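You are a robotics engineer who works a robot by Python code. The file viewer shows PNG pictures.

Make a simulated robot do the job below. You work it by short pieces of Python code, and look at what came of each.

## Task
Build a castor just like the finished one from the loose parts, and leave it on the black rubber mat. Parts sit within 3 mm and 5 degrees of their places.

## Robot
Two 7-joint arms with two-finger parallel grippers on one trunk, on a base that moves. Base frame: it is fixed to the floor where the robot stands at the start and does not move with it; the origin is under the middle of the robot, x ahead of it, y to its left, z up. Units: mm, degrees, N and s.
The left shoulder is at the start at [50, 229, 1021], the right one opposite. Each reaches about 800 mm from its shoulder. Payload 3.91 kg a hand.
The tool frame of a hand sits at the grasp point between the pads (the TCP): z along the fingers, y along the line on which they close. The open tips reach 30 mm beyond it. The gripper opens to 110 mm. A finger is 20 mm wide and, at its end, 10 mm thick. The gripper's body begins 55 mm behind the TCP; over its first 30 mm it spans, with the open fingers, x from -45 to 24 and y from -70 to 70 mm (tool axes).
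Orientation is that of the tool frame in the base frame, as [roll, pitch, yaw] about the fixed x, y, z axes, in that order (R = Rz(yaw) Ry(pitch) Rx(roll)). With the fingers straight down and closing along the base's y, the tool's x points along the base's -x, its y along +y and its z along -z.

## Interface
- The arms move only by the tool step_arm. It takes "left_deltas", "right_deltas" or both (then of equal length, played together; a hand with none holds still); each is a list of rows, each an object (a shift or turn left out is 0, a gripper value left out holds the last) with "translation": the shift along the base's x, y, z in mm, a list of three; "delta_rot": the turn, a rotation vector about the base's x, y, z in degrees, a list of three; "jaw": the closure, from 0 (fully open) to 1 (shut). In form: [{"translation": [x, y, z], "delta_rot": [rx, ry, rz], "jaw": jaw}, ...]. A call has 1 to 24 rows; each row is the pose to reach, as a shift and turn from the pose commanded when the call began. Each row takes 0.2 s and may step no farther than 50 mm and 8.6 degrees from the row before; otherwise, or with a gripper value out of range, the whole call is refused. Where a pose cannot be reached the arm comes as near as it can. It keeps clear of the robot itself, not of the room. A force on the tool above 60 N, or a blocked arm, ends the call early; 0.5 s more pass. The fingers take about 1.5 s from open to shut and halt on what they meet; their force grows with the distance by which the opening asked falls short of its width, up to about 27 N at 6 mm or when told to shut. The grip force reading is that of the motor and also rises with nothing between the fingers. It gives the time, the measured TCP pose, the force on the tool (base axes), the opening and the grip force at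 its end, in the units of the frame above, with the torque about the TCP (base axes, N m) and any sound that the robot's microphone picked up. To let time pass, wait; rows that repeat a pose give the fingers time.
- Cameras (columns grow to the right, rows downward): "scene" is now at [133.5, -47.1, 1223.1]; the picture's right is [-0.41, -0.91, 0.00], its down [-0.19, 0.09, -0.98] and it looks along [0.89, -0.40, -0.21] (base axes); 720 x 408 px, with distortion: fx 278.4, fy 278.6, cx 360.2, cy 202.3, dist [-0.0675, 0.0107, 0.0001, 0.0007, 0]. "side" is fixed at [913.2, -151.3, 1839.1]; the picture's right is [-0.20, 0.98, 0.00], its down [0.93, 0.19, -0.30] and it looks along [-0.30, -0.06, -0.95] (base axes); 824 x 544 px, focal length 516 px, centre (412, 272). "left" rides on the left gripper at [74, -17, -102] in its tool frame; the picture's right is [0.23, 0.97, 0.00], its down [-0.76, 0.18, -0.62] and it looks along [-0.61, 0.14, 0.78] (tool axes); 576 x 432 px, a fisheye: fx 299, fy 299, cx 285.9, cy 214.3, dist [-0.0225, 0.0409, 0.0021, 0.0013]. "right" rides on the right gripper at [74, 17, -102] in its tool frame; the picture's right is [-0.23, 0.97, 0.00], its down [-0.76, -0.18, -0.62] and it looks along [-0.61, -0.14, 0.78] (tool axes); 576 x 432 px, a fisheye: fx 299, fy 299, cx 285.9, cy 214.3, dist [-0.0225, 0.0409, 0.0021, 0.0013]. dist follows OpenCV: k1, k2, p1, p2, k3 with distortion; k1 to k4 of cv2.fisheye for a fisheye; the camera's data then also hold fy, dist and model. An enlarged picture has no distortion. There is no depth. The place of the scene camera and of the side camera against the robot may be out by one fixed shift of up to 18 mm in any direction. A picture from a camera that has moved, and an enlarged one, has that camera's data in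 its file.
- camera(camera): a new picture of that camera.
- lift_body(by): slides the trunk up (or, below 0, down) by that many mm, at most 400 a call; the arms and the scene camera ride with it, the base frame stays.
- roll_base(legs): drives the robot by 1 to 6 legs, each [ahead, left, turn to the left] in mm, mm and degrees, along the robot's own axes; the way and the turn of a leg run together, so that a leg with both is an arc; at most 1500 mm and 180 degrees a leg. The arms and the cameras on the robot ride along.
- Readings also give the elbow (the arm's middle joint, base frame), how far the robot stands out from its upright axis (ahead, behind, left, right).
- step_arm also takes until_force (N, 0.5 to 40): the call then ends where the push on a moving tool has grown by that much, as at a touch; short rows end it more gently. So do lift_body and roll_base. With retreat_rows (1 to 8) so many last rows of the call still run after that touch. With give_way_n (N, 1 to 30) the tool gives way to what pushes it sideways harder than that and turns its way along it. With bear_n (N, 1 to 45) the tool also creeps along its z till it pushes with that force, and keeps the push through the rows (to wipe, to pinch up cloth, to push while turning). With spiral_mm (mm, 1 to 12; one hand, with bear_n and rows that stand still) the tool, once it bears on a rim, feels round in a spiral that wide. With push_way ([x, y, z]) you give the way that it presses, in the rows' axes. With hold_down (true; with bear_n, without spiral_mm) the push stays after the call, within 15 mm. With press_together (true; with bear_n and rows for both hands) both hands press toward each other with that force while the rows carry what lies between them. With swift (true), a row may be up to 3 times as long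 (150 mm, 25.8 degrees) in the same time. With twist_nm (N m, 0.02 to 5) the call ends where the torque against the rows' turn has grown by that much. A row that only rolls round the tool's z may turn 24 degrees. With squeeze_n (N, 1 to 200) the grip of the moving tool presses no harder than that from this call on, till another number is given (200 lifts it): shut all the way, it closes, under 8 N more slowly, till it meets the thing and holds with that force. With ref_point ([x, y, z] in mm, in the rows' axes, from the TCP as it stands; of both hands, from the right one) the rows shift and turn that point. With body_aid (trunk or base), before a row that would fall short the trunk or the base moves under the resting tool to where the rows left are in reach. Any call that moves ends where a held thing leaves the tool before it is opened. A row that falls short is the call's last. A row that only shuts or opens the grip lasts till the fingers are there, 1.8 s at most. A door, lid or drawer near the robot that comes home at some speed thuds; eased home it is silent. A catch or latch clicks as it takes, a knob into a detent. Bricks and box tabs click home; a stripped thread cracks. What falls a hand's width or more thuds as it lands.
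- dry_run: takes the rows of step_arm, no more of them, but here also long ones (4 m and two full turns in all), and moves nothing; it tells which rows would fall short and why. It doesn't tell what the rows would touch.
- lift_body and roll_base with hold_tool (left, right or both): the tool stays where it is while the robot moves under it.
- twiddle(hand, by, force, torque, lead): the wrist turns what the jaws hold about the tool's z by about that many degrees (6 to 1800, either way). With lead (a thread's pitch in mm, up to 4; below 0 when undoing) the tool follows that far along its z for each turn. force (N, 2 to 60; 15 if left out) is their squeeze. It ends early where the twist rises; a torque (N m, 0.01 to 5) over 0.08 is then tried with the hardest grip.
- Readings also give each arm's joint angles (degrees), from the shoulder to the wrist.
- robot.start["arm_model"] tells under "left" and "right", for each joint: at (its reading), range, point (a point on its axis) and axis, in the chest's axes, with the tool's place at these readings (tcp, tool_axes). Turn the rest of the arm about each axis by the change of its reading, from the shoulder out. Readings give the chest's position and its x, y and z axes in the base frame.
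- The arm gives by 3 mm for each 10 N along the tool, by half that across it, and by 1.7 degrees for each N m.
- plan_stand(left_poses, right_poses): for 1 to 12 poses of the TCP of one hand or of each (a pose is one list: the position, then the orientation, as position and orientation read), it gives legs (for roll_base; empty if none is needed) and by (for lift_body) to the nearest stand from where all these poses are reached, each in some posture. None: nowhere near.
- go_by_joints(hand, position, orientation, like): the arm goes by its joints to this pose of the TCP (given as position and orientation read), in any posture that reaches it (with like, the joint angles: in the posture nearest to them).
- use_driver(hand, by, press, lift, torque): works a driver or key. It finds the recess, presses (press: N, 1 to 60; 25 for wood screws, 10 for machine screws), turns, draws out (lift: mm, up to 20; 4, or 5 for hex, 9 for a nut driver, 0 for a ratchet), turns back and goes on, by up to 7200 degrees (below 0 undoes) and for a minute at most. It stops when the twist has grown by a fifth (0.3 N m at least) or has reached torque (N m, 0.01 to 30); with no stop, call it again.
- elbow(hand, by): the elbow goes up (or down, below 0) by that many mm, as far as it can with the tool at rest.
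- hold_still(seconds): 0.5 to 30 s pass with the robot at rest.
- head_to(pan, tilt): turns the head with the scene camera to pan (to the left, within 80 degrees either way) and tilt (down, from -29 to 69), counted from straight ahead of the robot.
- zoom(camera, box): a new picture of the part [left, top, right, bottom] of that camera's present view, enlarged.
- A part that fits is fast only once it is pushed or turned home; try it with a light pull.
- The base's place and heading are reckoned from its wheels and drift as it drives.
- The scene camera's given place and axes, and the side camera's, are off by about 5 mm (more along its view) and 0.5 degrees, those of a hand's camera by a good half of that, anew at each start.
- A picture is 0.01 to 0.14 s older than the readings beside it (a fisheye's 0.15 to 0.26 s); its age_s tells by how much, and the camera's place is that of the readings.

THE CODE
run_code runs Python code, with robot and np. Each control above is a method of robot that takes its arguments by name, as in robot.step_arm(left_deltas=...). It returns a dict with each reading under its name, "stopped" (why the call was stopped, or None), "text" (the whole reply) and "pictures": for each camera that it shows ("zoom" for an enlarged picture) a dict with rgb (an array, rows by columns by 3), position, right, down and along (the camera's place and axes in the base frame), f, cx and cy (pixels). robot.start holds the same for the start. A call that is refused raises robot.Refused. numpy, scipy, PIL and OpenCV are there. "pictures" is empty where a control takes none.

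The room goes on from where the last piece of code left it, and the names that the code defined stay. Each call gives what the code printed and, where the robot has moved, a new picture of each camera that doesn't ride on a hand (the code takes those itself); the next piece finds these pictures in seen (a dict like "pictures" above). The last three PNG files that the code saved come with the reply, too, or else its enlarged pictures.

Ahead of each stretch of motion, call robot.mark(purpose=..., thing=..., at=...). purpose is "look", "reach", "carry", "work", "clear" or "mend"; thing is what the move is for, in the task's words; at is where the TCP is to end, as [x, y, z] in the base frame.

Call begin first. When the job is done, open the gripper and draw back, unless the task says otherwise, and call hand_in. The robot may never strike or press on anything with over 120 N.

Request:
begin()

```text
The code runs in /workdir/runs/start0.
clock: 0.0
left_position: [472.6, 88.6, 1113.8]
left_orientation: [-180.0, 0.0, -180.0]
left_force: [-0.2, -0.2, -0.1]
left_wrist_torque: [0.02, 0.01, 0.01]
left_width: 110.1
left_grasp_force: 0.0
left_joint angles: [119.1, 17.6, -81.7, 68.1, -68.7, 115.2, -122.6]
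left_elbow: [311.6, 305.0, 1173.6]
right_position: [375.3, -324.9, 1106.2]
right_orientation: [179.9, 0.0, 180.0]
right_force: [0.0, 0.9, 1.2]
right_wrist_torque: [-0.01, -0.05, 0.01]
right_width: 110.0
right_grasp_force: 0.1
right_joint angles: [-10.8, 133.5, 32.9, 96.2, -45.1, 99.0, -152.9]
right_elbow: [106.6, -447.3, 1234.0]
trunk travel left (down, up): [-241.0, 262.0]
robot x, y, heading: [-3.8, -4.0, 0.1]
stands out: [520.0, 295.0, 371.0, 520.0]
chest position: [-0.1, 0.1, 1021.7]
chest axes: [[1.0, 0.0, 0.0], [0.0, 1.0, 0.0], [0.0, 0.0, 1.0]]
head pan, tilt: [-24.3, 12.3]
at 0 s; pictures: scene, side
```

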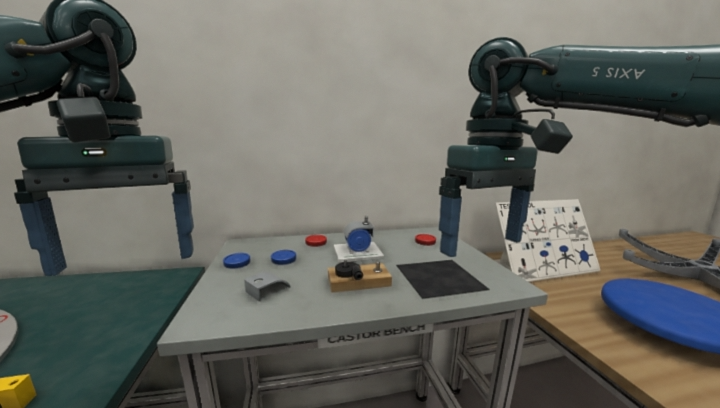

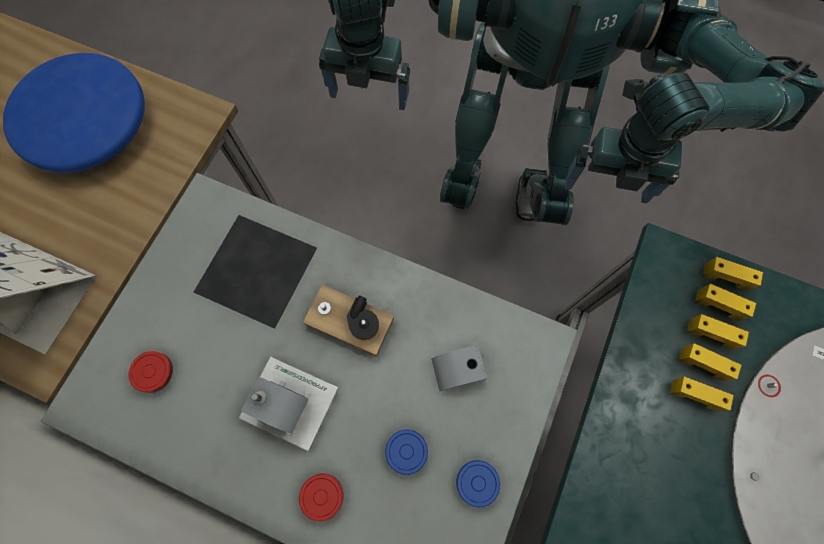

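```python
from PIL import Image
import cv2
def save(p,name):
    Image.fromarray(np.asarray(p['rgb']).astype(np.uint8)).save(name)
z1=robot.zoom(camera='side',box=[220,340,360,460])['pictures']['zoom']
z2=robot.zoom(camera='side',box=[290,270,410,370])['pictures']['zoom']
z3=robot.zoom(camera='scene',box=[310,205,410,300])['pictures']['zoom']
save(z1,'z1.png');save(z2,'z2.png');save(z3,'z3.png')
print({k:v for k,v in z1.items() if k!='rgb'}, z1['rgb'].shape)
print(robot.start.keys())
print(robot.start['arm_model'])
```

```text
{'position': array([ 913.2, -151.3, 1839.1]), 'right': array([-0.1979,  0.9802,  0.    ]), 'down': array([ 0.9341,  0.1886, -0.3033]), 'along': array([-0.2973, -0.06  , -0.9529]), 'f': 2339.7, 'cx': 965.1, 'cy': -308.3, 'age_s': 0.082} (544, 824, 3)
dict_keys(['stopped', 'text', 'clock', 'left_position', 'left_orientation', 'left_force', 'left_wrist_torque', 'left_width', 'left_grasp_force', 'left_joint angles', 'left_elbow', 'right_position', 'right_orientation', 'right_force', 'right_wrist_torque', 'right_width', 'right_grasp_force', 'right_joint angles', 'right_elbow', 'trunk travel left (down, up)', 'robot x, y, heading', 'stands out', 'chest position', 'chest axes', 'head pan, tilt', 'pictures', 'arm_model'])
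{'left': {'at': [119.13, 17.62, -81.71, 68.08, -68.68, 115.16, -122.64], 'range': [[-66.0, 170.0], [-23.0, 147.0], [-147.0, 147.0], [2.0, 144.0], [-164.0, 164.0], [-115.0, 115.0], [-172.0, 172.0]], 'point': [[50.0, 164.6, 0.0], [50.0, 229.0, 0.0], [127.4, 257.2, 43.1], [311.9, 304.0, 149.2], [372.8, 243.5, 196.6], [472.5, 88.1, 283.4], [472.5, 88.1, 228.4]], 'axis': [[0.0, -1.0, 0.0], [-0.4867, 0.0, 0.8736], [-0.8326, -0.3027, -0.4639], [0.5198, -0.1374, -0.8432], [-0.4885, 0.7619, -0.4253], [0.8418, 0.5397, -0.0001], [0.0, 0.0002, 1.0]], 'slides': [False, False, False, False, False, False, False], 'tcp': [472.5, 88.0, 93.4], 'tool_axes': [[-1.0, -0.0004, 0.0], [-0.0004, 1.0, -0.0002], [0.0, -0.0002, -1.0]]}, 'right': {'at': [-10.76, 133.49, 32.9, 96.2, -45.1, 98.97, -152.9], 'range': [[-66.0, 170.0], [-23.0, 147.0], [-147.0, 147.0], [2.0, 144.0], [-164.0, 164.0], [-115.0, 115.0], [-172.0, 172.0]], 'point': [[50.0, -164.6, 0.0], [50.0, -229.0, 0.0], [61.9, -296.5, 62.9], [107.8, -446.4, 214.2], [196.7, -416.8, 243.1], [376.1, -325.1, 275.0], [376.1, -325.0, 220.0]], 'axis': [[0.0, -1.0, 0.0], [-0.9824, 0.0, 0.1867], [0.1285, -0.7255, 0.6761], [-0.4199, 0.5779, 0.6998], [0.8793, 0.4499, 0.156], [-0.4556, 0.8902, 0.0003], [0.0, 0.0003, -1.0]], 'slides': [False, False, False, False, False, False, False], 'tcp': [376.1, -325.0, 85.0], 'tool_axes': [[-1.0, -0.0001, 0.0], [-0.0001, 1.0, 0.0003], [0.0, 0.0003, -1.0]]}}
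at 0 s; pictures: z1.png, z2.png, z3.png
```

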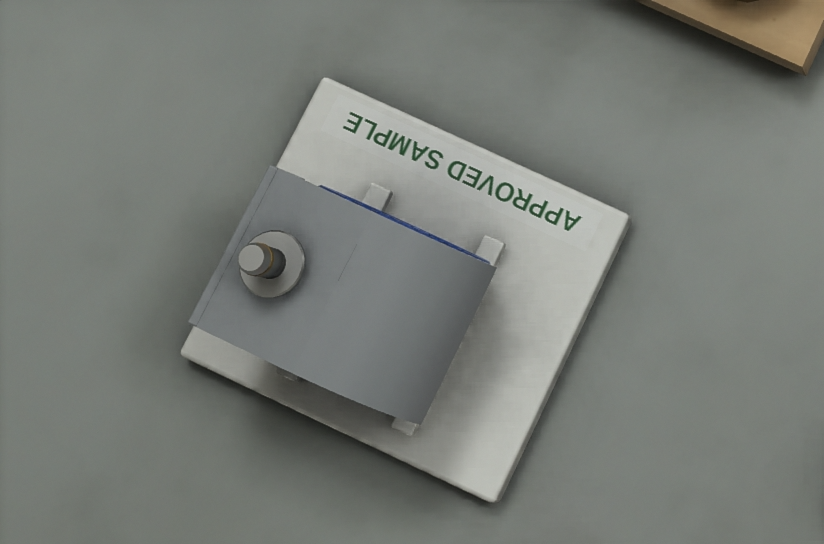

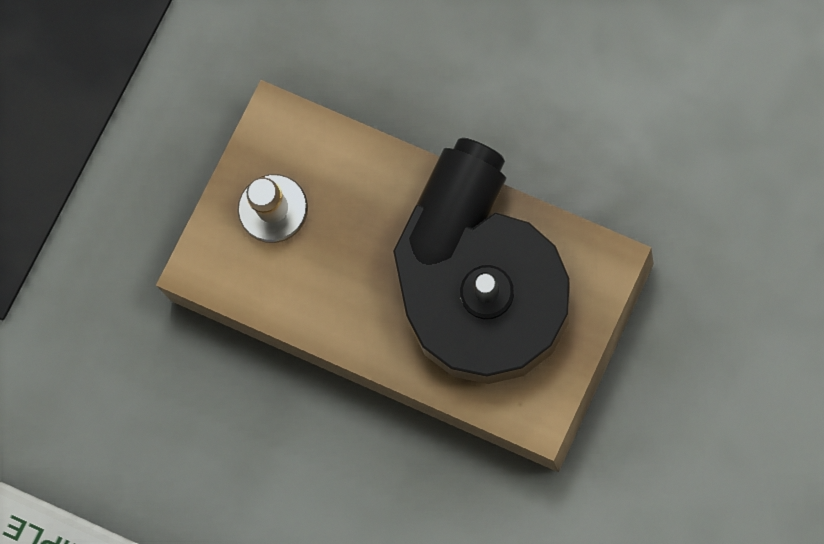

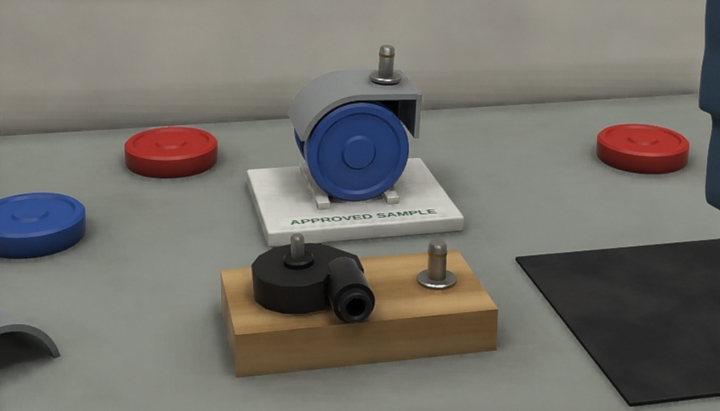

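```python
z4=robot.zoom(camera='scene',box=[335,210,385,260])['pictures']['zoom']
z5=robot.zoom(camera='scene',box=[235,265,305,305])['pictures']['zoom']
z6=robot.zoom(camera='side',box=[415,335,505,400])['pictures']['zoom']
save(z4,'z1.png');save(z5,'z2.png');save(z6,'z3.png')
```

```text
at 0 s; pictures: z1.png, z2.png, z3.png
```

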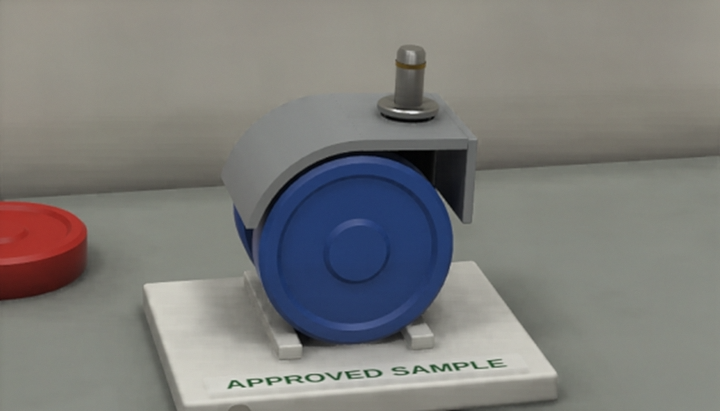

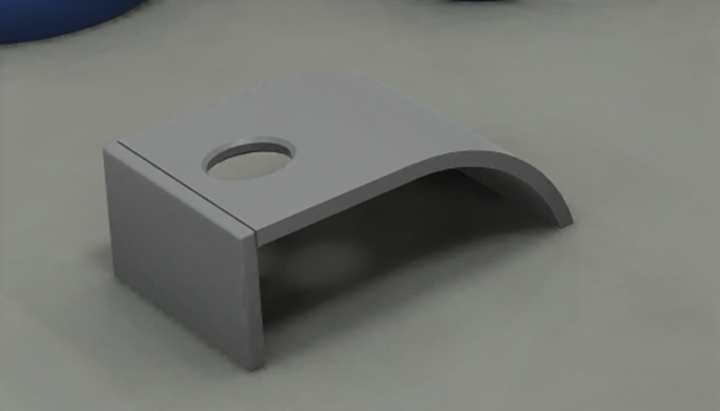

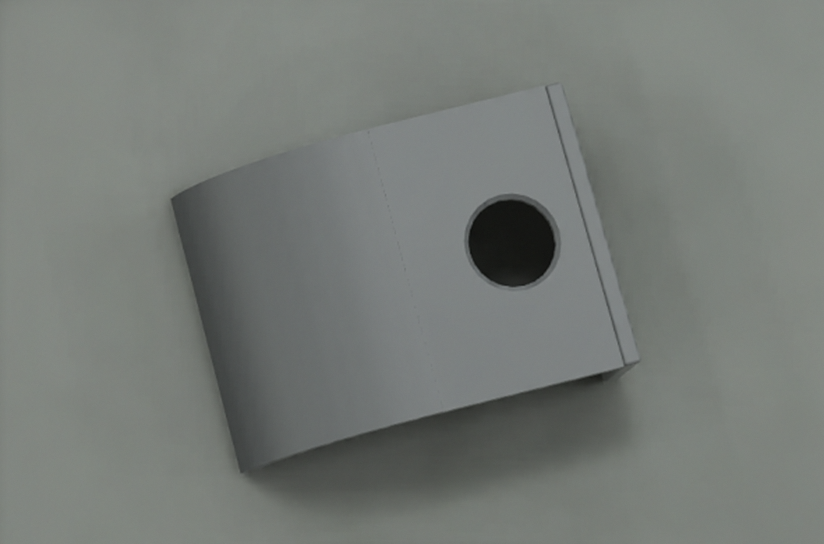

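```python
z7=robot.zoom(camera='side',box=[375,420,515,515])['pictures']['zoom']
z8=robot.zoom(camera='scene',box=[215,235,305,280])['pictures']['zoom']
z9=robot.zoom(camera='scene',box=[325,255,395,295])['pictures']['zoom']
save(z7,'z4.png');save(z8,'z5.png');save(z9,'z6.png')
```

```text
at 0 s; pictures: z4.png, z5.png, z6.png
```

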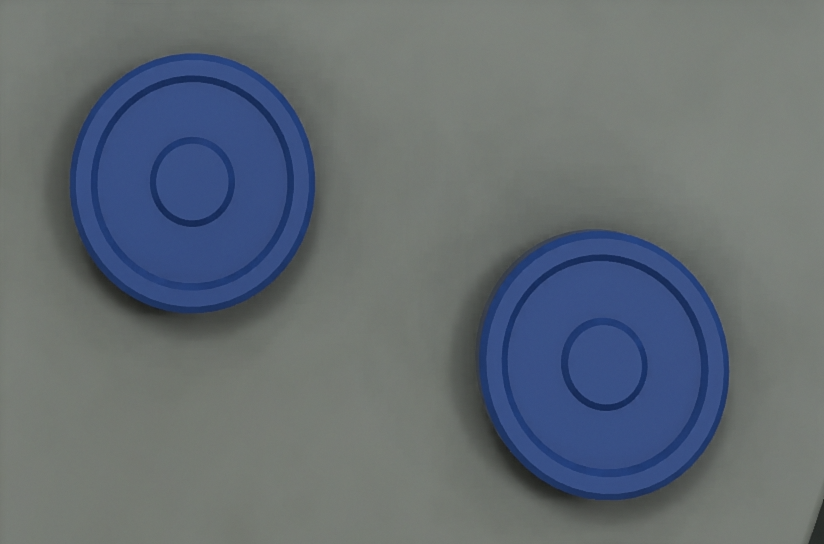

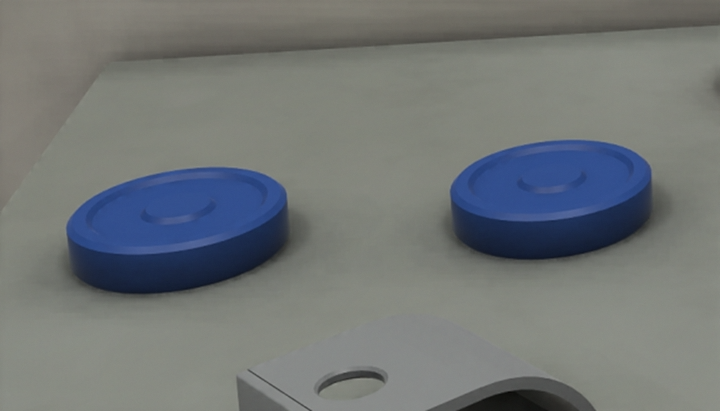

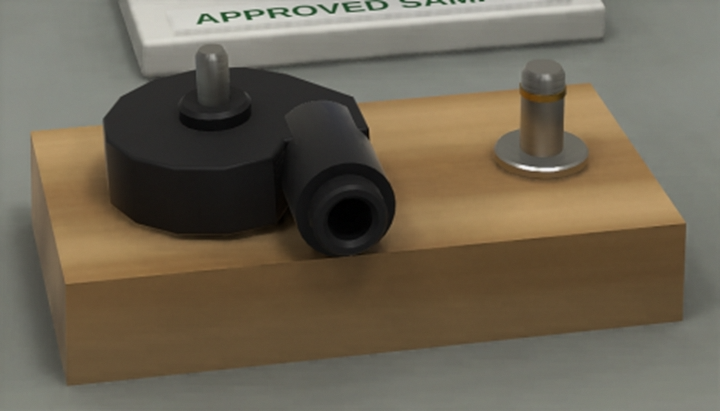

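```python
def cam(n):
    return robot.camera(camera=n)['pictures'][n]
L0=cam('left');R0=cam('right')
save(L0,'l.png');save(R0,'r.png')
print({k:v for k,v in L0.items() if k!='rgb'})
S0=robot.start['pictures']['scene'];D0=robot.start['pictures']['side']
print({k:v for k,v in S0.items() if k!='rgb'})
def ray(p,u,v):
    fx=p['f'];fy=p.get('fy',fx)
    K=np.array([[fx,0,p['cx']],[0,fy,p['cy']],[0,0,1.]])
    if 'dist' in p and p['dist'] is not None:
        d=np.array(p['dist'],float)
        pt=np.array([[[u,v]]],float)
        if len(d)==4: xy=cv2.fisheye.undistortPoints(pt,K,d)[0,0]
        else: xy=cv2.undistortPoints(pt,K,d)[0,0]
    else: xy=np.array([(u-p['cx'])/fx,(v-p['cy'])/fy])
    r=xy[0]*np.array(p['right'])+xy[1]*np.array(p['down'])+np.array(p['along'])
    return np.array(p['position'],float),r/np.linalg.norm(r)
def tri(*rays):
    A=np.zeros((3,3));b=np.zeros(3)
    for o,d in rays:
        M=np.eye(3)-np.outer(d,d);A+=M;b+=M@o
    x=np.linalg.solve(A,b)
    return x,[float(np.linalg.norm(np.cross(x-o,d))) for o,d in rays]
def onz(p,u,v,z):
    o,d=ray(p,u,v);return o+d*(z-o[2])/d[2]
np.set_printoptions(precision=2,suppress=True)
print('axle tip',tri(ray(z2,485,283),ray(z9,211,49)))
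print('stem tip',tri(ray(z2,261,191),ray(z9,543,66)))
print('sample stem tip',tri(ray(z1,251,258),ray(z4,411,49)))
print('hood hole',tri(ray(z6,512,242),ray(z5,249,158)))
print('w1',tri(ray(z7,192,181),ray(z8,552,175)))
print('w2',tri(ray(z7,604,364),ray(z8,178,205)))
print('block c1',tri(ray(z2,261,80),ray(z9,686,224)))
print('block c2',tri(ray(z2,653,248),ray(z9,66,284)))
print('block c3',tri(ray(z2,556,462),ray(z9,31,132)))
print('block c4',tri(ray(z2,157,286),ray(z9,594,84)))
```

```text
{'position': array([ 399. ,   71.3, 1217.9]), 'right': array([-2.267e-01,  9.740e-01, -6.000e-04]), 'down': array([0.7616, 0.1777, 0.6232]), 'along': array([ 0.6071,  0.1409, -0.782 ]), 'f': 299.0, 'cx': 285.9, 'cy': 214.3, 'fy': 299.0, 'dist': array([-0.0225,  0.0409,  0.0021,  0.0013]), 'model': 'fisheye', 'age_s': 0.222}
{'position': array([ 133.5,  -47.1, 1223.1]), 'right': array([-0.4119, -0.9112,  0.    ]), 'down': array([-0.1937,  0.0875, -0.9772]), 'along': array([ 0.8904, -0.4025, -0.2125]), 'f': 278.4, 'cx': 360.2, 'cy': 202.3, 'fy': 278.6, 'dist': array([-0.0675,  0.0107,  0.0001,  0.0007,  0.    ]), 'model': 'radial', 'age_s': 0.042}
axle tip (array([ 739.2 , -277.23,  934.97]), [2.680684393499839, 2.680684393499826])
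stem tip (array([ 720.77, -359.82,  922.53]), [2.775903026739159, 2.7759030267392406])
sample stem tip (array([ 903.25, -412.79,  992.59]), [2.9562651549488943, 2.95626515494904])
hood hole (array([770.64, -71.53, 907.  ]), [1.1754312626222183, 1.1754312626221826])
w1 (array([ 939.68, -156.8 ,  893.67]), [1.3635936077094093, 1.3635936077094994])
w2 (array([965.89, -25.53, 894.61]), [0.2016424670459602, 0.20164246704596694])
block c1 (array([ 676.45, -375.79,  896.48]), [2.9694032376063793, 2.9694032376064365])
block c2 (array([ 708.87, -228.73,  897.69]), [2.7556482925310792, 2.755648292531021])
block c3 (array([ 787.04, -245.29,  898.44]), [2.7892646141190425, 2.789264614118919])
block c4 (array([ 754.52, -392.79,  897.04]), [3.5656040027280405, 3.5656040027282287])
at 0 s; pictures: l.png, r.png
```

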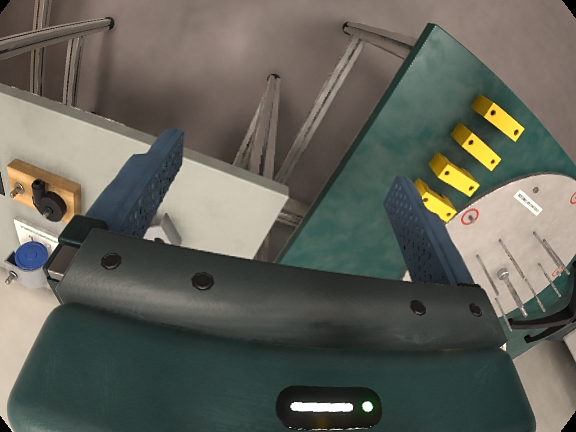

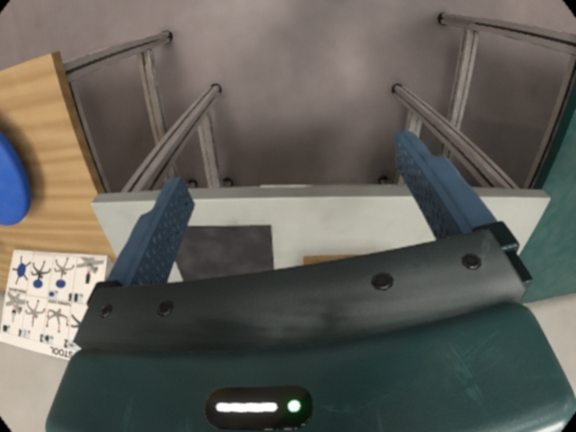

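```python
print('table FL',tri(ray(D0,578,330),ray(S0,158,343)), tri(ray(L0,289,186),ray(R0,550,199)))
print('table FR',tri(ray(D0,197,173),ray(S0,548,293)))
print('table BR',tri(ray(D0,42,421),ray(S0,443,228)))
print('green corner',tri(ray(D0,648,223),ray(L0,433,24)))
for uv in [(240,215),(317,247),(275,327),(194,291)]:
    print('mat',onz(D0,*uv,875))
for uv in [(578,330),(197,173),(42,421),(648,223),(824,287),(237,106),(0,10)]:
    print('edge',uv,onz(D0,*uv,873))
zl=robot.zoom(camera='left',box=[0,150,110,300])['pictures']['zoom']
save(zl,'l.png')
zs=robot.zoom(camera='scene',box=[490,190,610,290])['pictures']['zoom']
save(zs,'z1.png')
```

```text
table FL (array([662.56, 118.38, 871.88]), [1.2129879000955108, 1.2129879000954098]) (array([635.35, 125.49, 864.18]), [10.972114011465138, 10.972114011465196])
table FR (array([ 483.72, -700.91,  869.32]), [2.975543799361905, 2.975543799361875])
table BR (array([1016.84, -823.98,  863.51]), [8.09204835041286, 8.09204835041273])
green corner (array([339.94, 297.38, 730.44]), [4.157011967679638, 4.157011967679491])
mat [ 562.43 -578.61  875.  ]
mat [ 598.63 -407.75  875.  ]
mat [ 771.09 -444.96  875.  ]
mat [ 733.87 -618.41  875.  ]
edge (578, 330) [662.64 119.32 873.  ]
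edge (197, 173) [ 487.72 -696.07  873.  ]
edge (42, 421) [1019.29 -808.95  873.  ]
edge (648, 223) [415.07 235.84 873.  ]
edge (824, 287) [483.11 579.99 873.  ]
edge (237, 106) [ 313.85 -662.99  873.  ]
edge (0, 10) [  171.31 -1285.85   873.  ]
at 0 s; pictures: l.png, z1.png
```

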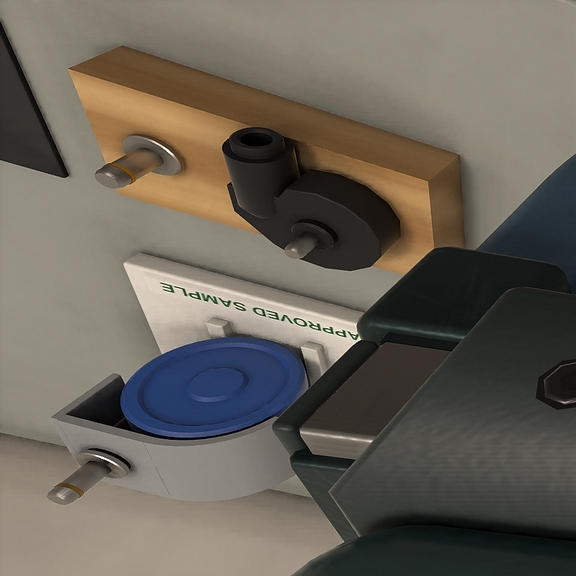

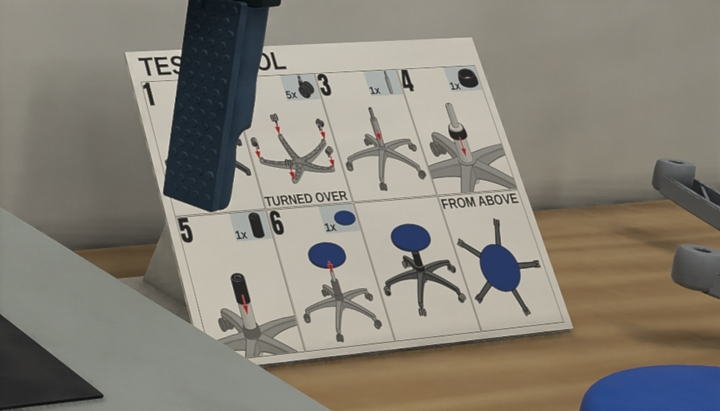

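```python
def dist(p,a,b,z): return np.linalg.norm(onz(p,*a,z)-onz(p,*b,z))
print('wheel d',dist(z7,(70,183),(315,183),890),dist(z7,(192,53),(192,313),890),dist(z7,(479,364),(730,364),890))
print('hood w',dist(z6,(562,83),(639,360),905),dist(z6,(171,199),(241,472),875))
print('hood hole d',dist(z6,(469,242),(556,242),905),dist(z6,(464,242),(561,242),905))
for n,uv,z in [('hole',(512,242),905),('f1',(562,83),905),('f2',(639,360),905),('r1',(171,199),875),('r2',(241,472),875),('seam1',(368,130),903),('seam2',(441,411),903)]:
    print(n,onz(z6,*uv,z))
print('hood corners',tri(ray(z6,562,83),ray(z5,244,238)),tri(ray(z6,639,360),ray(z5,103,150)),tri(ray(z6,171,199),ray(z5,573,223)))
print('body d',dist(z2,(404,300),(570,292),915),dist(z2,(498,213),(485,376),915))
print('pin d',dist(z2,(474,290),(497,290),930),'boss',dist(z2,(461,292),(513,292),920))
print('socket d',dist(z2,(443,150),(506,178),908),'neck',dist(z2,(458,141),(504,160),908))
print('stem d',dist(z2,(248,195),(281,195),918),'flange',dist(z2,(238,208),(308,208),899))
print('socket mouth',tri(ray(z2,481,150),ray(z9,349,217)),tri(ray(zl,255,138),ray(z9,349,217)))
print('axle tip',tri(ray(zl,293,252),ray(z9,211,49)),tri(ray(zl,293,252),ray(z2,485,283)))
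print('stem tip',tri(ray(zl,104,178),ray(z9,543,66)),tri(ray(zl,104,178),ray(z2,261,191)))
za=robot.zoom(camera='left',box=[0,235,62,295])['pictures']['zoom'];save(za,'l.png')
zb=robot.zoom(camera='left',box=[25,175,75,225])['pictures']['zoom'];save(zb,'z1.png')
zc=robot.zoom(camera='side',box=[330,290,400,345])['pictures']['zoom'];save(zc,'z2.png')
```

```text
wheel d 74.31860623496127 74.5168387074787 74.82575553893938
hood w 60.916664753991874 61.10255355806368
hood hole d 18.684664567296487 20.832327161238606
hole [770.41 -70.18 905.  ]
f1 [734.41 -65.14 905.  ]
f2 [789.7  -39.59 905.  ]
r1 [ 771.46 -143.44  875.  ]
r2 [ 826.72 -117.39  875.  ]
seam1 [ 752.47 -104.57  903.  ]
seam2 [808.34 -78.98 903.  ]
hood corners (array([734.49, -67.01, 906.  ]), [1.7761033079211104, 1.776103307921139]) (array([789.89, -40.58, 906.58]), [0.8026406374144567, 0.8026406374144618]) (array([ 770.9 , -144.99,  872.83]), [1.5791346513128999, 1.5791346513129543])
body d 55.53145764621352 55.539717674800706
pin d 7.5756324933038695 boss 17.31211286042131
socket d 23.975407613690212 neck 17.313936844171177
stem d 11.129043240645037 flange 24.059283111849563
socket mouth (array([ 689.53, -292.31,  910.12]), [2.5873182381919326, 2.587318238191935]) (array([ 675.48, -283.11,  907.83]), [11.467242842151613, 11.467242842151917])
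axle tip (array([ 726.74, -269.41,  930.32]), [11.954257007892048, 11.954257007892094]) (array([ 736.18, -276.81,  909.56]), [1.6019196332031191, 1.6019196332032175])
stem tip (array([ 707.14, -350.78,  919.42]), [11.151071554888766, 11.151071554888643]) (array([ 717.19, -362.2 ,  897.87]), [0.6398597544060082, 0.6398597544063686])
at 0 s; pictures: l.png, z1.png, z2.png
```

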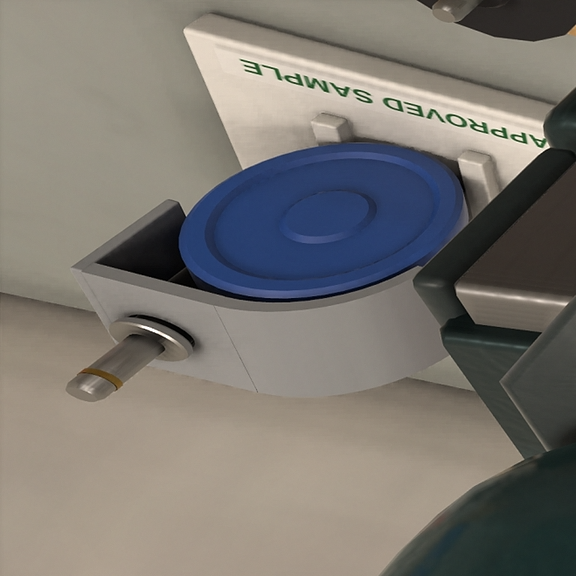

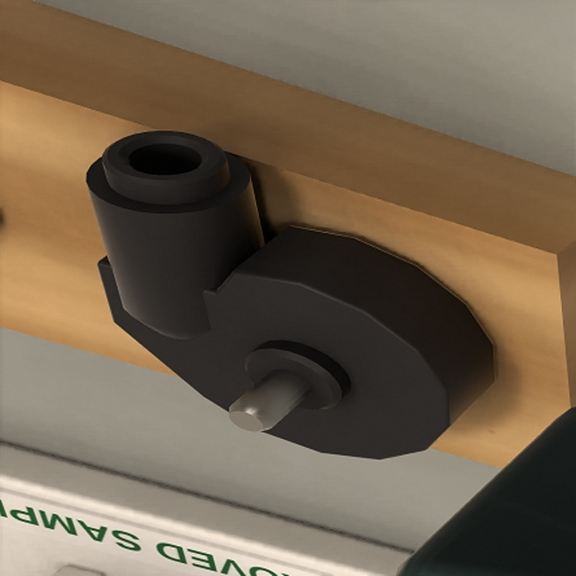

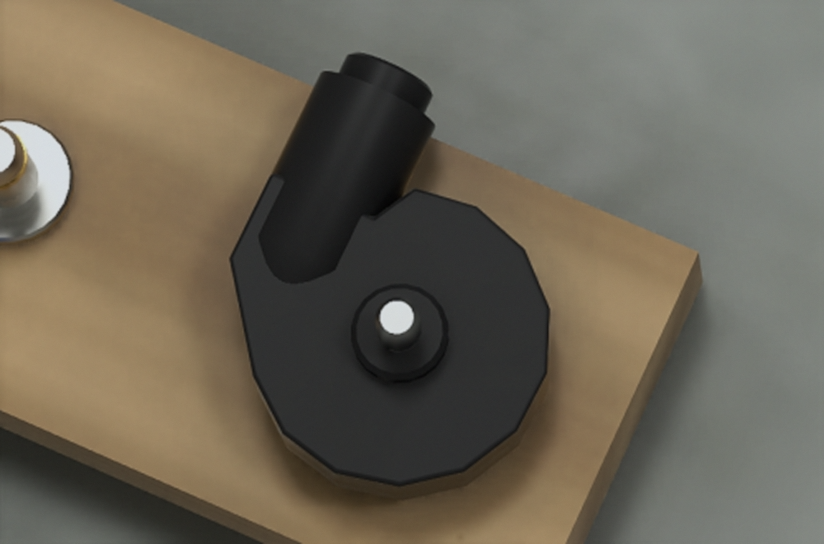

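```python
za=robot.zoom(camera='side',box=[300,0,720,280])['pictures']['zoom'];save(za,'z1.png')
zb_=robot.zoom(camera='right',box=[90,0,560,260])['pictures']['zoom'];save(zb_,'z2.png')
zc_=robot.zoom(camera='scene',box=[400,20,620,270])['pictures']['zoom'];save(zc_,'z3.png')
for uv,z in [((460,208),60),((555,224),60),((478,110),450),((570,125),450),((540,88),900)]:
    print(uv,onz(D0,*uv,z))
```

```text
(460, 208) [  74.39 -136.19   60.  ]
(555, 224) [ 68.55 222.05  60.  ]
(478, 110) [ -84.16 -141.34  450.  ]
(570, 125) [-87.04 147.46 450.  ]
(540, 88) [157.93 -22.5  900.  ]
at 0 s; pictures: z1.png, z2.png, z3.png
```

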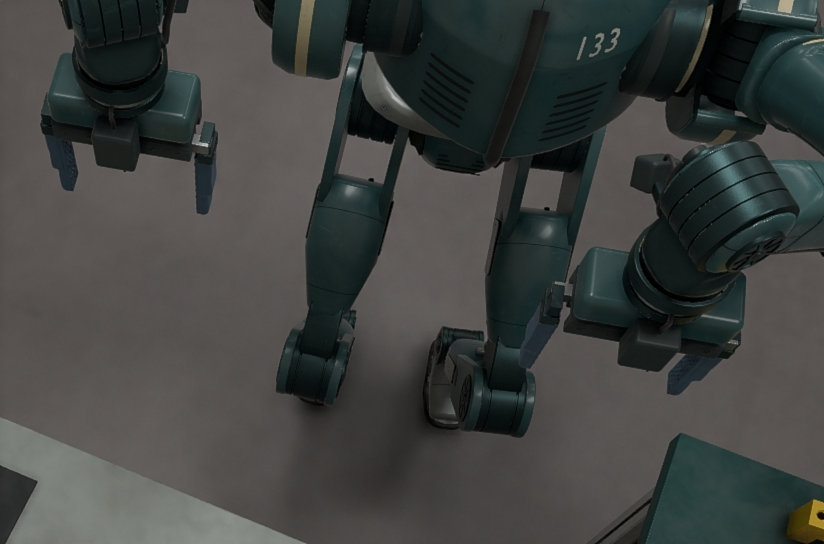

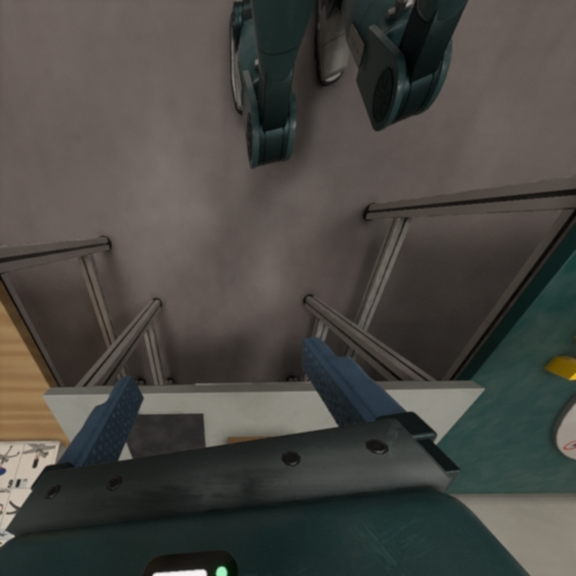

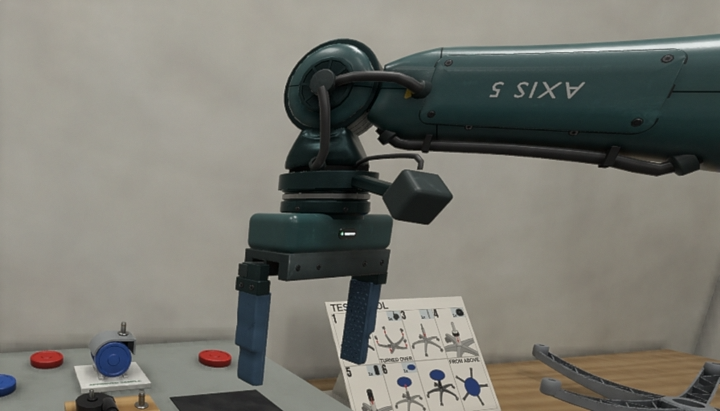

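```python
from scipy.spatial.transform import Rotation as Rot
from scipy.optimize import least_squares
th=np.radians(-12.1)
N=np.array([np.cos(th),np.sin(th),0]);T=np.array([-np.sin(th),np.cos(th),0]);Z=np.array([0,0,1.])
RB=np.c_[N,T,Z]
def tb(p): return RB.T@np.asarray(p,float)
def bt(p): return RB@np.asarray(p,float)
x,e=tri(ray(za,315,400),ray(zb_,272,163));print('right knee',x,e)
x,e=tri(ray(za,525,435),ray(zb_,430,112));print('left knee',x,e)
print('bench leg L',tb(onz(R0,397,88,0)),tb(onz(L0,275,75,0)),'R',tb(onz(R0,217,88,0)))
print('green leg',tb(onz(R0,441,18,0)),'wood leg',tb(onz(R0,170,37,0)))
print('green edge',tb(onz(D0,648,223,730)),tb(onz(D0,545,544,730)))
print('wood',tb(onz(R0,57,52,730)),tri(ray(R0,57,52),ray(D0,237,106)))
AM=robot.start['arm_model']
def fk(side,q):
    m=AM[side];R=np.eye(3);p=np.zeros(3);pts=[]
    for i in range(7):
        a=np.array(m['axis'][i]);a=a/np.linalg.norm(a);c=np.array(m['point'][i])
        pts.append(R@c+p)
        Ri=Rot.from_rotvec(a*np.radians(q[i]-m['at'][i])).as_matrix()
        p=R@(c-Ri@c)+p;R=R@Ri
    return R@np.array(m['tcp'])+p,R@np.array(m['tool_axes']).T,np.array(pts)
for s in ['left','right']:
    P=np.array(AM[s]['point']);print(s,np.linalg.norm(P[3]-P[1]),np.linalg.norm(P[5]-P[3]))
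    print(fk(s,[0,0,0,90,0,0,0]))
```

```text
right knee [ 216.17 -137.25  379.71] [3.0988482734717198, 3.0988482734717664]
left knee [226.97 189.46 427.24] [8.940810672479808, 8.940810672479842]
bench leg L [651.71 228.73   0.  ] [623.76 221.1    0.  ] R [ 653.73 -524.42    0.  ]
green leg [325.3  390.53   0.  ] wood leg [ 413.32 -697.51    0.  ]
green edge [272.3  358.19 730.  ] [1003.96  358.15  730.  ]
wood [ 361.29 -648.49  730.  ] (array([ 205.7 , -753.37,  688.53]), [7.540103502901911, 7.540103502901842])
left 310.60787176116446 300.69055522247453
(array([ 559.99,  228.92, -330.05]), array([[-0.,  0.,  1.],
       [ 0.,  1., -0.],
       [-1.,  0., -0.]]), array([[  50.  ,  164.6 ,    0.  ],
       [  50.  ,  229.  ,    0.  ],
       [  49.97,  229.06,  -92.97],
       [  69.97,  229.06, -309.97],
       [ 165.97,  229.06, -329.96],
       [ 369.99,  229.  , -330.03],
       [ 424.99,  229.  , -330.03]]))
right 310.6207333711 300.65797844061944
(array([ 559.99, -229.  , -330.09]), array([[-0., -0.,  1.],
       [ 0.,  1.,  0.],
       [-1.,  0., -0.]]), array([[  50.  , -164.6 ,    0.  ],
       [  50.  , -229.  ,    0.  ],
       [  49.95, -228.99,  -93.03],
       [  70.01, -228.98, -309.98],
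       [ 166.  , -228.98, -329.95],
       [ 369.99, -228.89, -330.04],
       [ 424.99, -228.96, -330.08]]))
at 0 s; pictures: none, as the robot has not moved
```

```python
def H(R,p):
    M=np.eye(4);M[:3,:3]=R;M[:3,3]=p;return M
def Rz(a): return Rot.from_euler('z',a,degrees=True).as_matrix()
def Ry(a): return Rot.from_euler('y',a,degrees=True).as_matrix()
def Rx(a): return Rot.from_euler('x',a,degrees=True).as_matrix()
DOWN=np.diag([-1.,1,-1])
TH=15
c,s=np.cos(np.radians(TH)),np.sin(np.radians(TH))
# castor frame axes (U,F,A)
G_hold=H(np.c_[[c,0,-s],[0,-1,0],[-s,0,-c]],[1,0,46.6])
def castor(U,A,p):
    U=np.array(U,float);A=np.array(A,float);return H(np.c_[U,np.cross(A,U),A],p)
zt=866
def upright(yaw,p): return castor([0,0,1],Rz(yaw)@[-1,0,0],p)
def keyposes(wp,yaw):
    Cw=upright(yaw,[wp[0],wp[1],zt+37.5]);Ca=upright(yaw,[wp[0],wp[1]+120,zt+160])
    Rr={'w1':castor(Rz(25)@[-1,0,0],[0,0,1],[952,44,zt+17-30.5])@G_hold,
        'axle':castor([-1,0,0],[0,0,1],[781,-116,zt+35])@G_hold,
        'air':Ca@G_hold,'work':Cw@G_hold,
        'mat':castor(Rz(yaw)@[1,0,0],[0,0,1],[759,-361,zt+30.5])@G_hold}
    sock=(Cw@[60,21,0,1])[:3]
    Ll={'w2':H(DOWN,[950,178,zt+32]),'hood':H(Rz(-53)@DOWN,[769,92,zt+57]),
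        'air':H(Rz(yaw-90)@Rx(-90)@DOWN,(Ca@[0,0,-46,1])[:3]),
        'work':H(Rz(yaw-90)@DOWN,sock+[0,0,30]),'stem':H(Rz(yaw-90)@DOWN,[780,-201,zt+70])}
    return Ll,Rr
rng=np.random.default_rng(0)
def ik_all(side,M,n=25):
    lim=np.array(AM[side]['range']);out=[]
    for k in range(n):
        q0=rng.uniform(lim[:,0],lim[:,1])
        def f(q):
            p,R,_=fk(side,q)
            return np.r_[p-M[:3,3],300*Rot.from_matrix(R@M[:3,:3].T).as_rotvec(),0.02*((q-lim.mean(1))/(np.ptp(lim,axis=1)/2))**3*30]
        r=least_squares(f,q0,bounds=(lim[:,0],lim[:,1]),max_nfev=40)
        if np.linalg.norm(r.fun[:6])<1: out.append((np.min(np.minimum(r.x-lim[:,0],lim[:,1]-r.x)),r.x))
    return sorted(out,key=lambda a:-a[0])
ch=np.array([365,-70,1120.])
Ll,Rr=keyposes([715,-300],80)
for side,D in (('left',Ll),('right',Rr)):
    for k,M in D.items():
        M2=M.copy();M2[:3,3]-=ch
        w=M2[:3,3]-190*M2[:3,2];sh=np.array([50,229 if side=='left' else -229,0])
        o=ik_all(side,M2,4)
        print(side,k,'d=%.0f'%np.linalg.norm(w-sh),[(round(a),np.round(q)) for a,q in o[:1]], fk(side,o[0][1])[2][3]+ch if o else None)
```

```text
left w2 d=536 [(1, array([ 108.,  -22.,  134.,   65., -123.,  -67.,  -29.]))] [ 697.75   56.24 1197.29]
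left hood d=360 [(9, array([  88.,   46.,  -89.,  115.,  -92.,   90., -163.]))] [ 646.04  366.41 1111.04]
left air d=369 [(31, array([ 29.,  15., -34., 113., 101., -61.,  42.]))] [575.82 230.68 864.12]
left work d=538 [] None
left stem d=513 [(14, array([ 95.,  -9., -95.,  74.,  97., -86.,  72.]))] [ 717.22   92.41 1146.59]
right w1 d=589 [(9, array([  87.,  -14.,  -94.,   39.,  -96.,   73., -151.]))] [ 710.33 -204.   1104.45]
right axle d=365 [] None
right air d=285 [(12, array([ 15.,  80., -20., 132., 142., -39., 113.]))] [ 447.96 -603.42 1067.76]
right work d=384 [(34, array([-15.,  45.,  18., 110., 121., -81., 104.]))] [ 377.88 -523.55  908.61]
right mat d=353 [(14, array([  99.,   59.,  -99.,  117.,   87., -101.,  157.]))] [ 590.77 -554.06 1143.16]
at 0 s; pictures: none, as the robot has not moved
```

```python
robot.mark(purpose='reach',thing='blue wheel',at=[938,-157,900])
r=robot.roll_base(legs=[[358,-66,-12.2]]);print(r['text'])
if not r['stopped']:
    r=robot.lift_body(by=110)
    r=robot.head_to(pan=4,tilt=45);print(r['text'])
```

```text
clock: 2.6
left_position: [833.4, -124.3, 1113.9]
left_orientation: [-179.9, 0.1, 167.2]
left_force: [0.6, 0.8, -0.1]
left_wrist_torque: [0.0, 0.0, 0.0]
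left_width: 110.1
left_grasp_force: 0.1
left_joint angles: [119.1, 17.6, -81.7, 68.1, -68.7, 115.2, -122.6]
left_elbow: [724.1, 120.9, 1168.4]
right_position: [648.8, -507.0, 1106.3]
right_orientation: [179.9, 0.0, 167.2]
right_force: [0.1, -0.9, 0.2]
right_wrist_torque: [0.0, 0.01, 0.0]
right_width: 110.0
right_grasp_force: 0.1
right_joint angles: [-10.8, 133.5, 32.9, 96.2, -45.1, 99.0, -152.9]
right_elbow: [360.9, -565.0, 1236.3]
trunk travel left (down, up): [-241.0, 262.0]
robot x, y, heading: [351.7, -106.6, -12.7]
stands out: [520.0, 295.0, 371.0, 520.0]
chest position: [355.0, -106.3, 1020.8]
chest axes: [[0.9752, -0.2212, -0.0003], [0.2212, 0.9752, 0.0], [0.0002, -0.0001, 1.0]]
head pan, tilt: [-24.3, 12.3]
clock: 5.9
left_position: [833.9, -124.9, 1224.1]
left_orientation: [-179.9, 0.1, 167.2]
left_force: [0.1, 0.4, 0.1]
left_wrist_torque: [0.01, -0.03, -0.03]
left_width: 110.1
left_grasp_force: 0.0
left_joint angles: [119.1, 17.7, -81.7, 68.1, -68.7, 115.2, -122.6]
left_elbow: [726.2, 119.9, 1280.1]
right_position: [648.8, -506.6, 1216.3]
right_orientation: [179.9, 0.0, 167.2]
right_force: [0.7, 0.2, 0.9]
right_wrist_torque: [0.02, 0.01, -0.02]
right_width: 110.0
right_grasp_force: 0.0
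right_joint angles: [-10.7, 133.5, 32.7, 96.3, -45.0, 98.9, -152.9]
right_elbow: [358.7, -564.6, 1347.9]
trunk travel left (down, up): [-351.0, 152.0]
robot x, y, heading: [352.2, -106.8, -12.7]
stands out: [520.0, 295.0, 371.0, 520.0]
chest position: [354.5, -106.9, 1131.8]
chest axes: [[0.9752, -0.2214, 0.0], [0.2214, 0.9752, 0.0], [0.0, 0.0, 1.0]]
head pan, tilt: [3.9, 45.0]
at 6 s; pictures: scene, side
```

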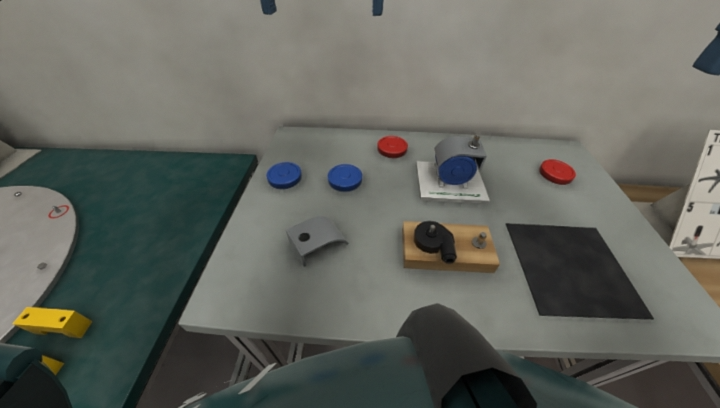

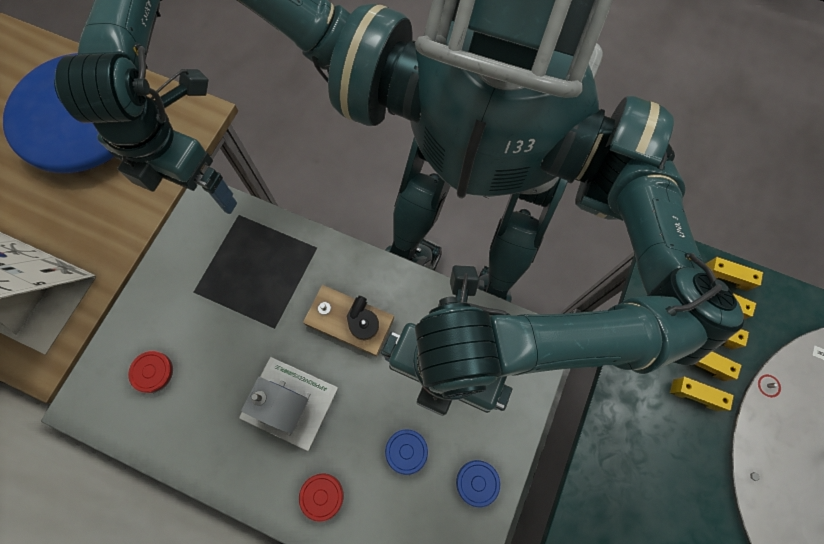

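```python
st1=r
S1=seen['scene'];D1=seen['side']
L1=cam('left');R1=cam('right')
save(L1,'l.png');save(R1,'r.png')
def zoom(c,box,name=None):
    p=robot.zoom(camera=c,box=[int(round(b)) for b in box])['pictures']['zoom']
    if name: save(p,name)
    return p
s1_sample=zoom('scene',[425,128,495,198],'z1.png')
print({k:v for k,v in S1.items() if k!='rgb'})
print({k:v for k,v in D1.items() if k!='rgb'})
```

```text
{'position': array([ 478.2, -127.8, 1271.4]), 'right': array([-0.15, -0.99,  0.  ]), 'down': array([-0.7 ,  0.11, -0.71]), 'along': array([ 0.7 , -0.11, -0.71]), 'f': 278.4, 'cx': 360.2, 'cy': 202.3, 'fy': 278.6, 'dist': array([-0.07,  0.01,  0.  ,  0.  ,  0.  ]), 'model': 'radial', 'age_s': 0.028}
{'position': array([ 913.1, -151.4, 1839.1]), 'right': array([-0.2 ,  0.98,  0.  ]), 'down': array([ 0.93,  0.19, -0.3 ]), 'along': array([-0.3 , -0.06, -0.95]), 'f': 516.1, 'cx': 412.0, 'cy': 272.0, 'age_s': 0.068}
at 6 s; pictures: l.png, r.png, z1.png
```

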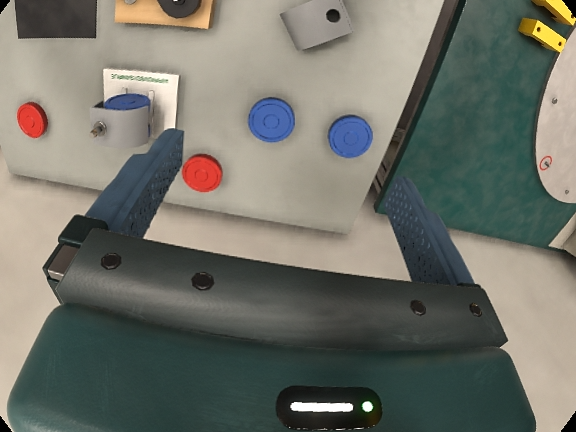

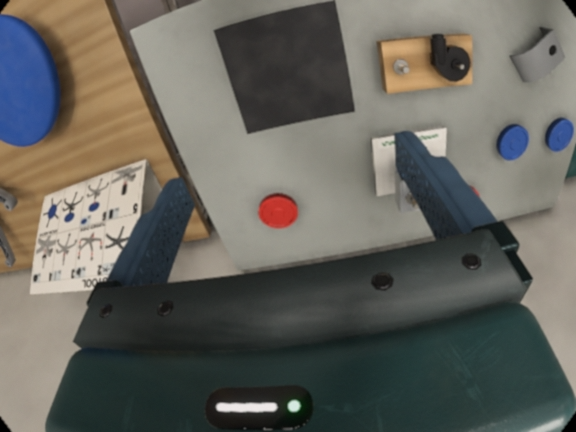

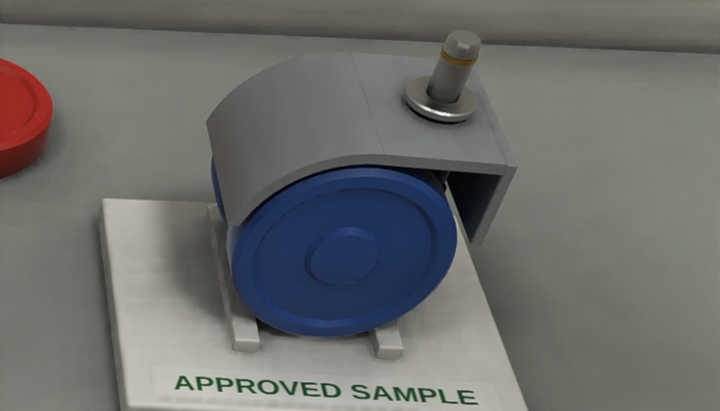

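```python
l1a=zoom('left',[235,70,385,190],'z1.png')
l1b=zoom('left',[75,55,195,165],'z2.png')
r1a=zoom('right',[365,10,485,115],'z3.png')
```

```text
at 6 s; pictures: z1.png, z2.png, z3.png
```

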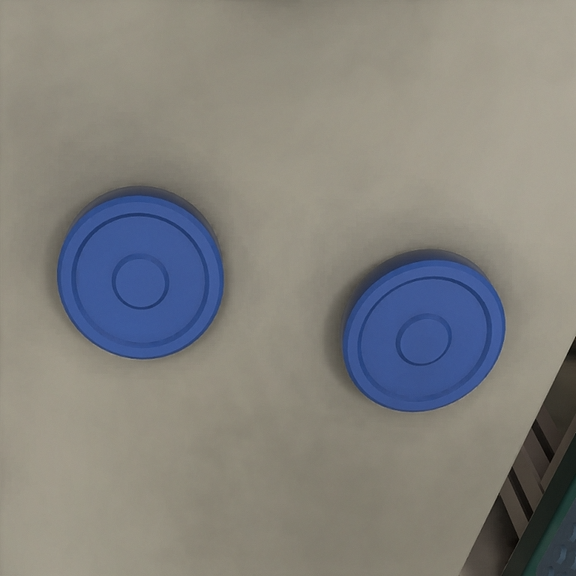

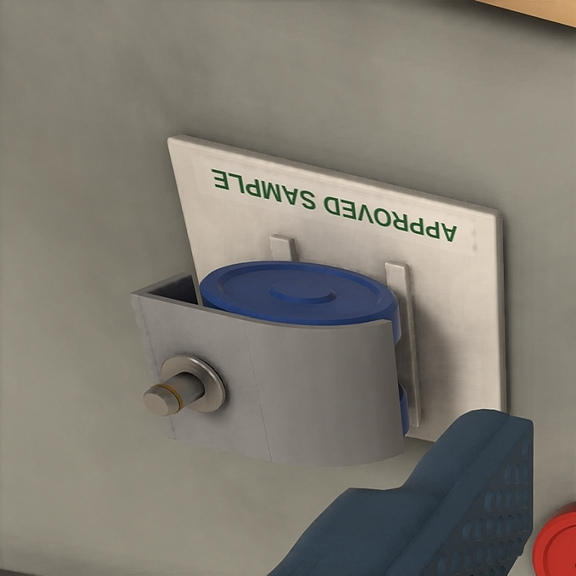

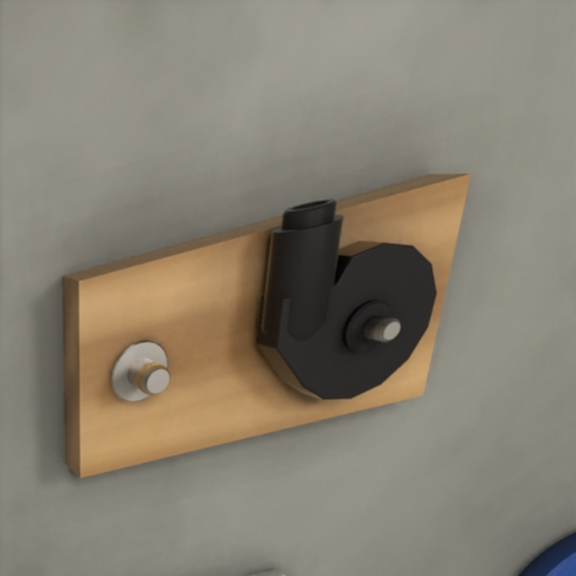

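```python
r1b=zoom('right',[470,20,576,170],'z4.png')
s1a=zoom('scene',[395,212,510,280],'z5.png')
s1b=zoom('scene',[255,150,375,205],'z6.png')
```

```text
at 6 s; pictures: z4.png, z5.png, z6.png
```

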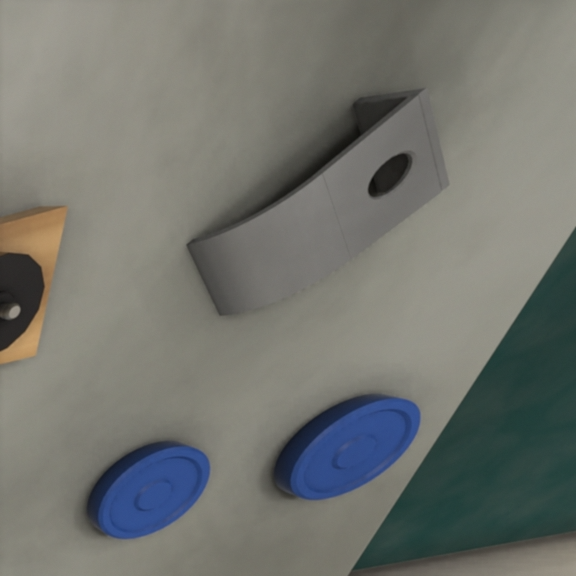

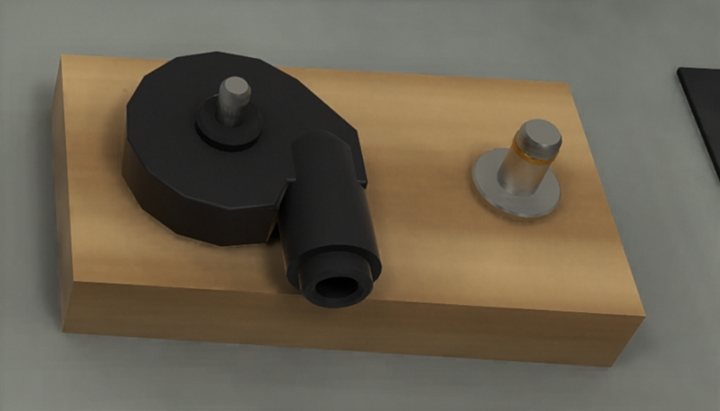

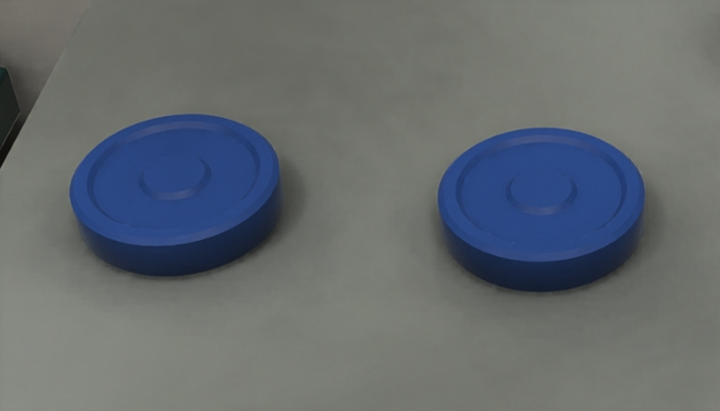

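```python
s1c=zoom('scene',[275,208,360,272],'z7.png')
l1c=zoom('left',[270,0,365,60],'z8.png')
l1d=zoom('left',[105,0,225,40],'z9.png')
```

```text
at 6 s; pictures: z7.png, z8.png, z9.png
```

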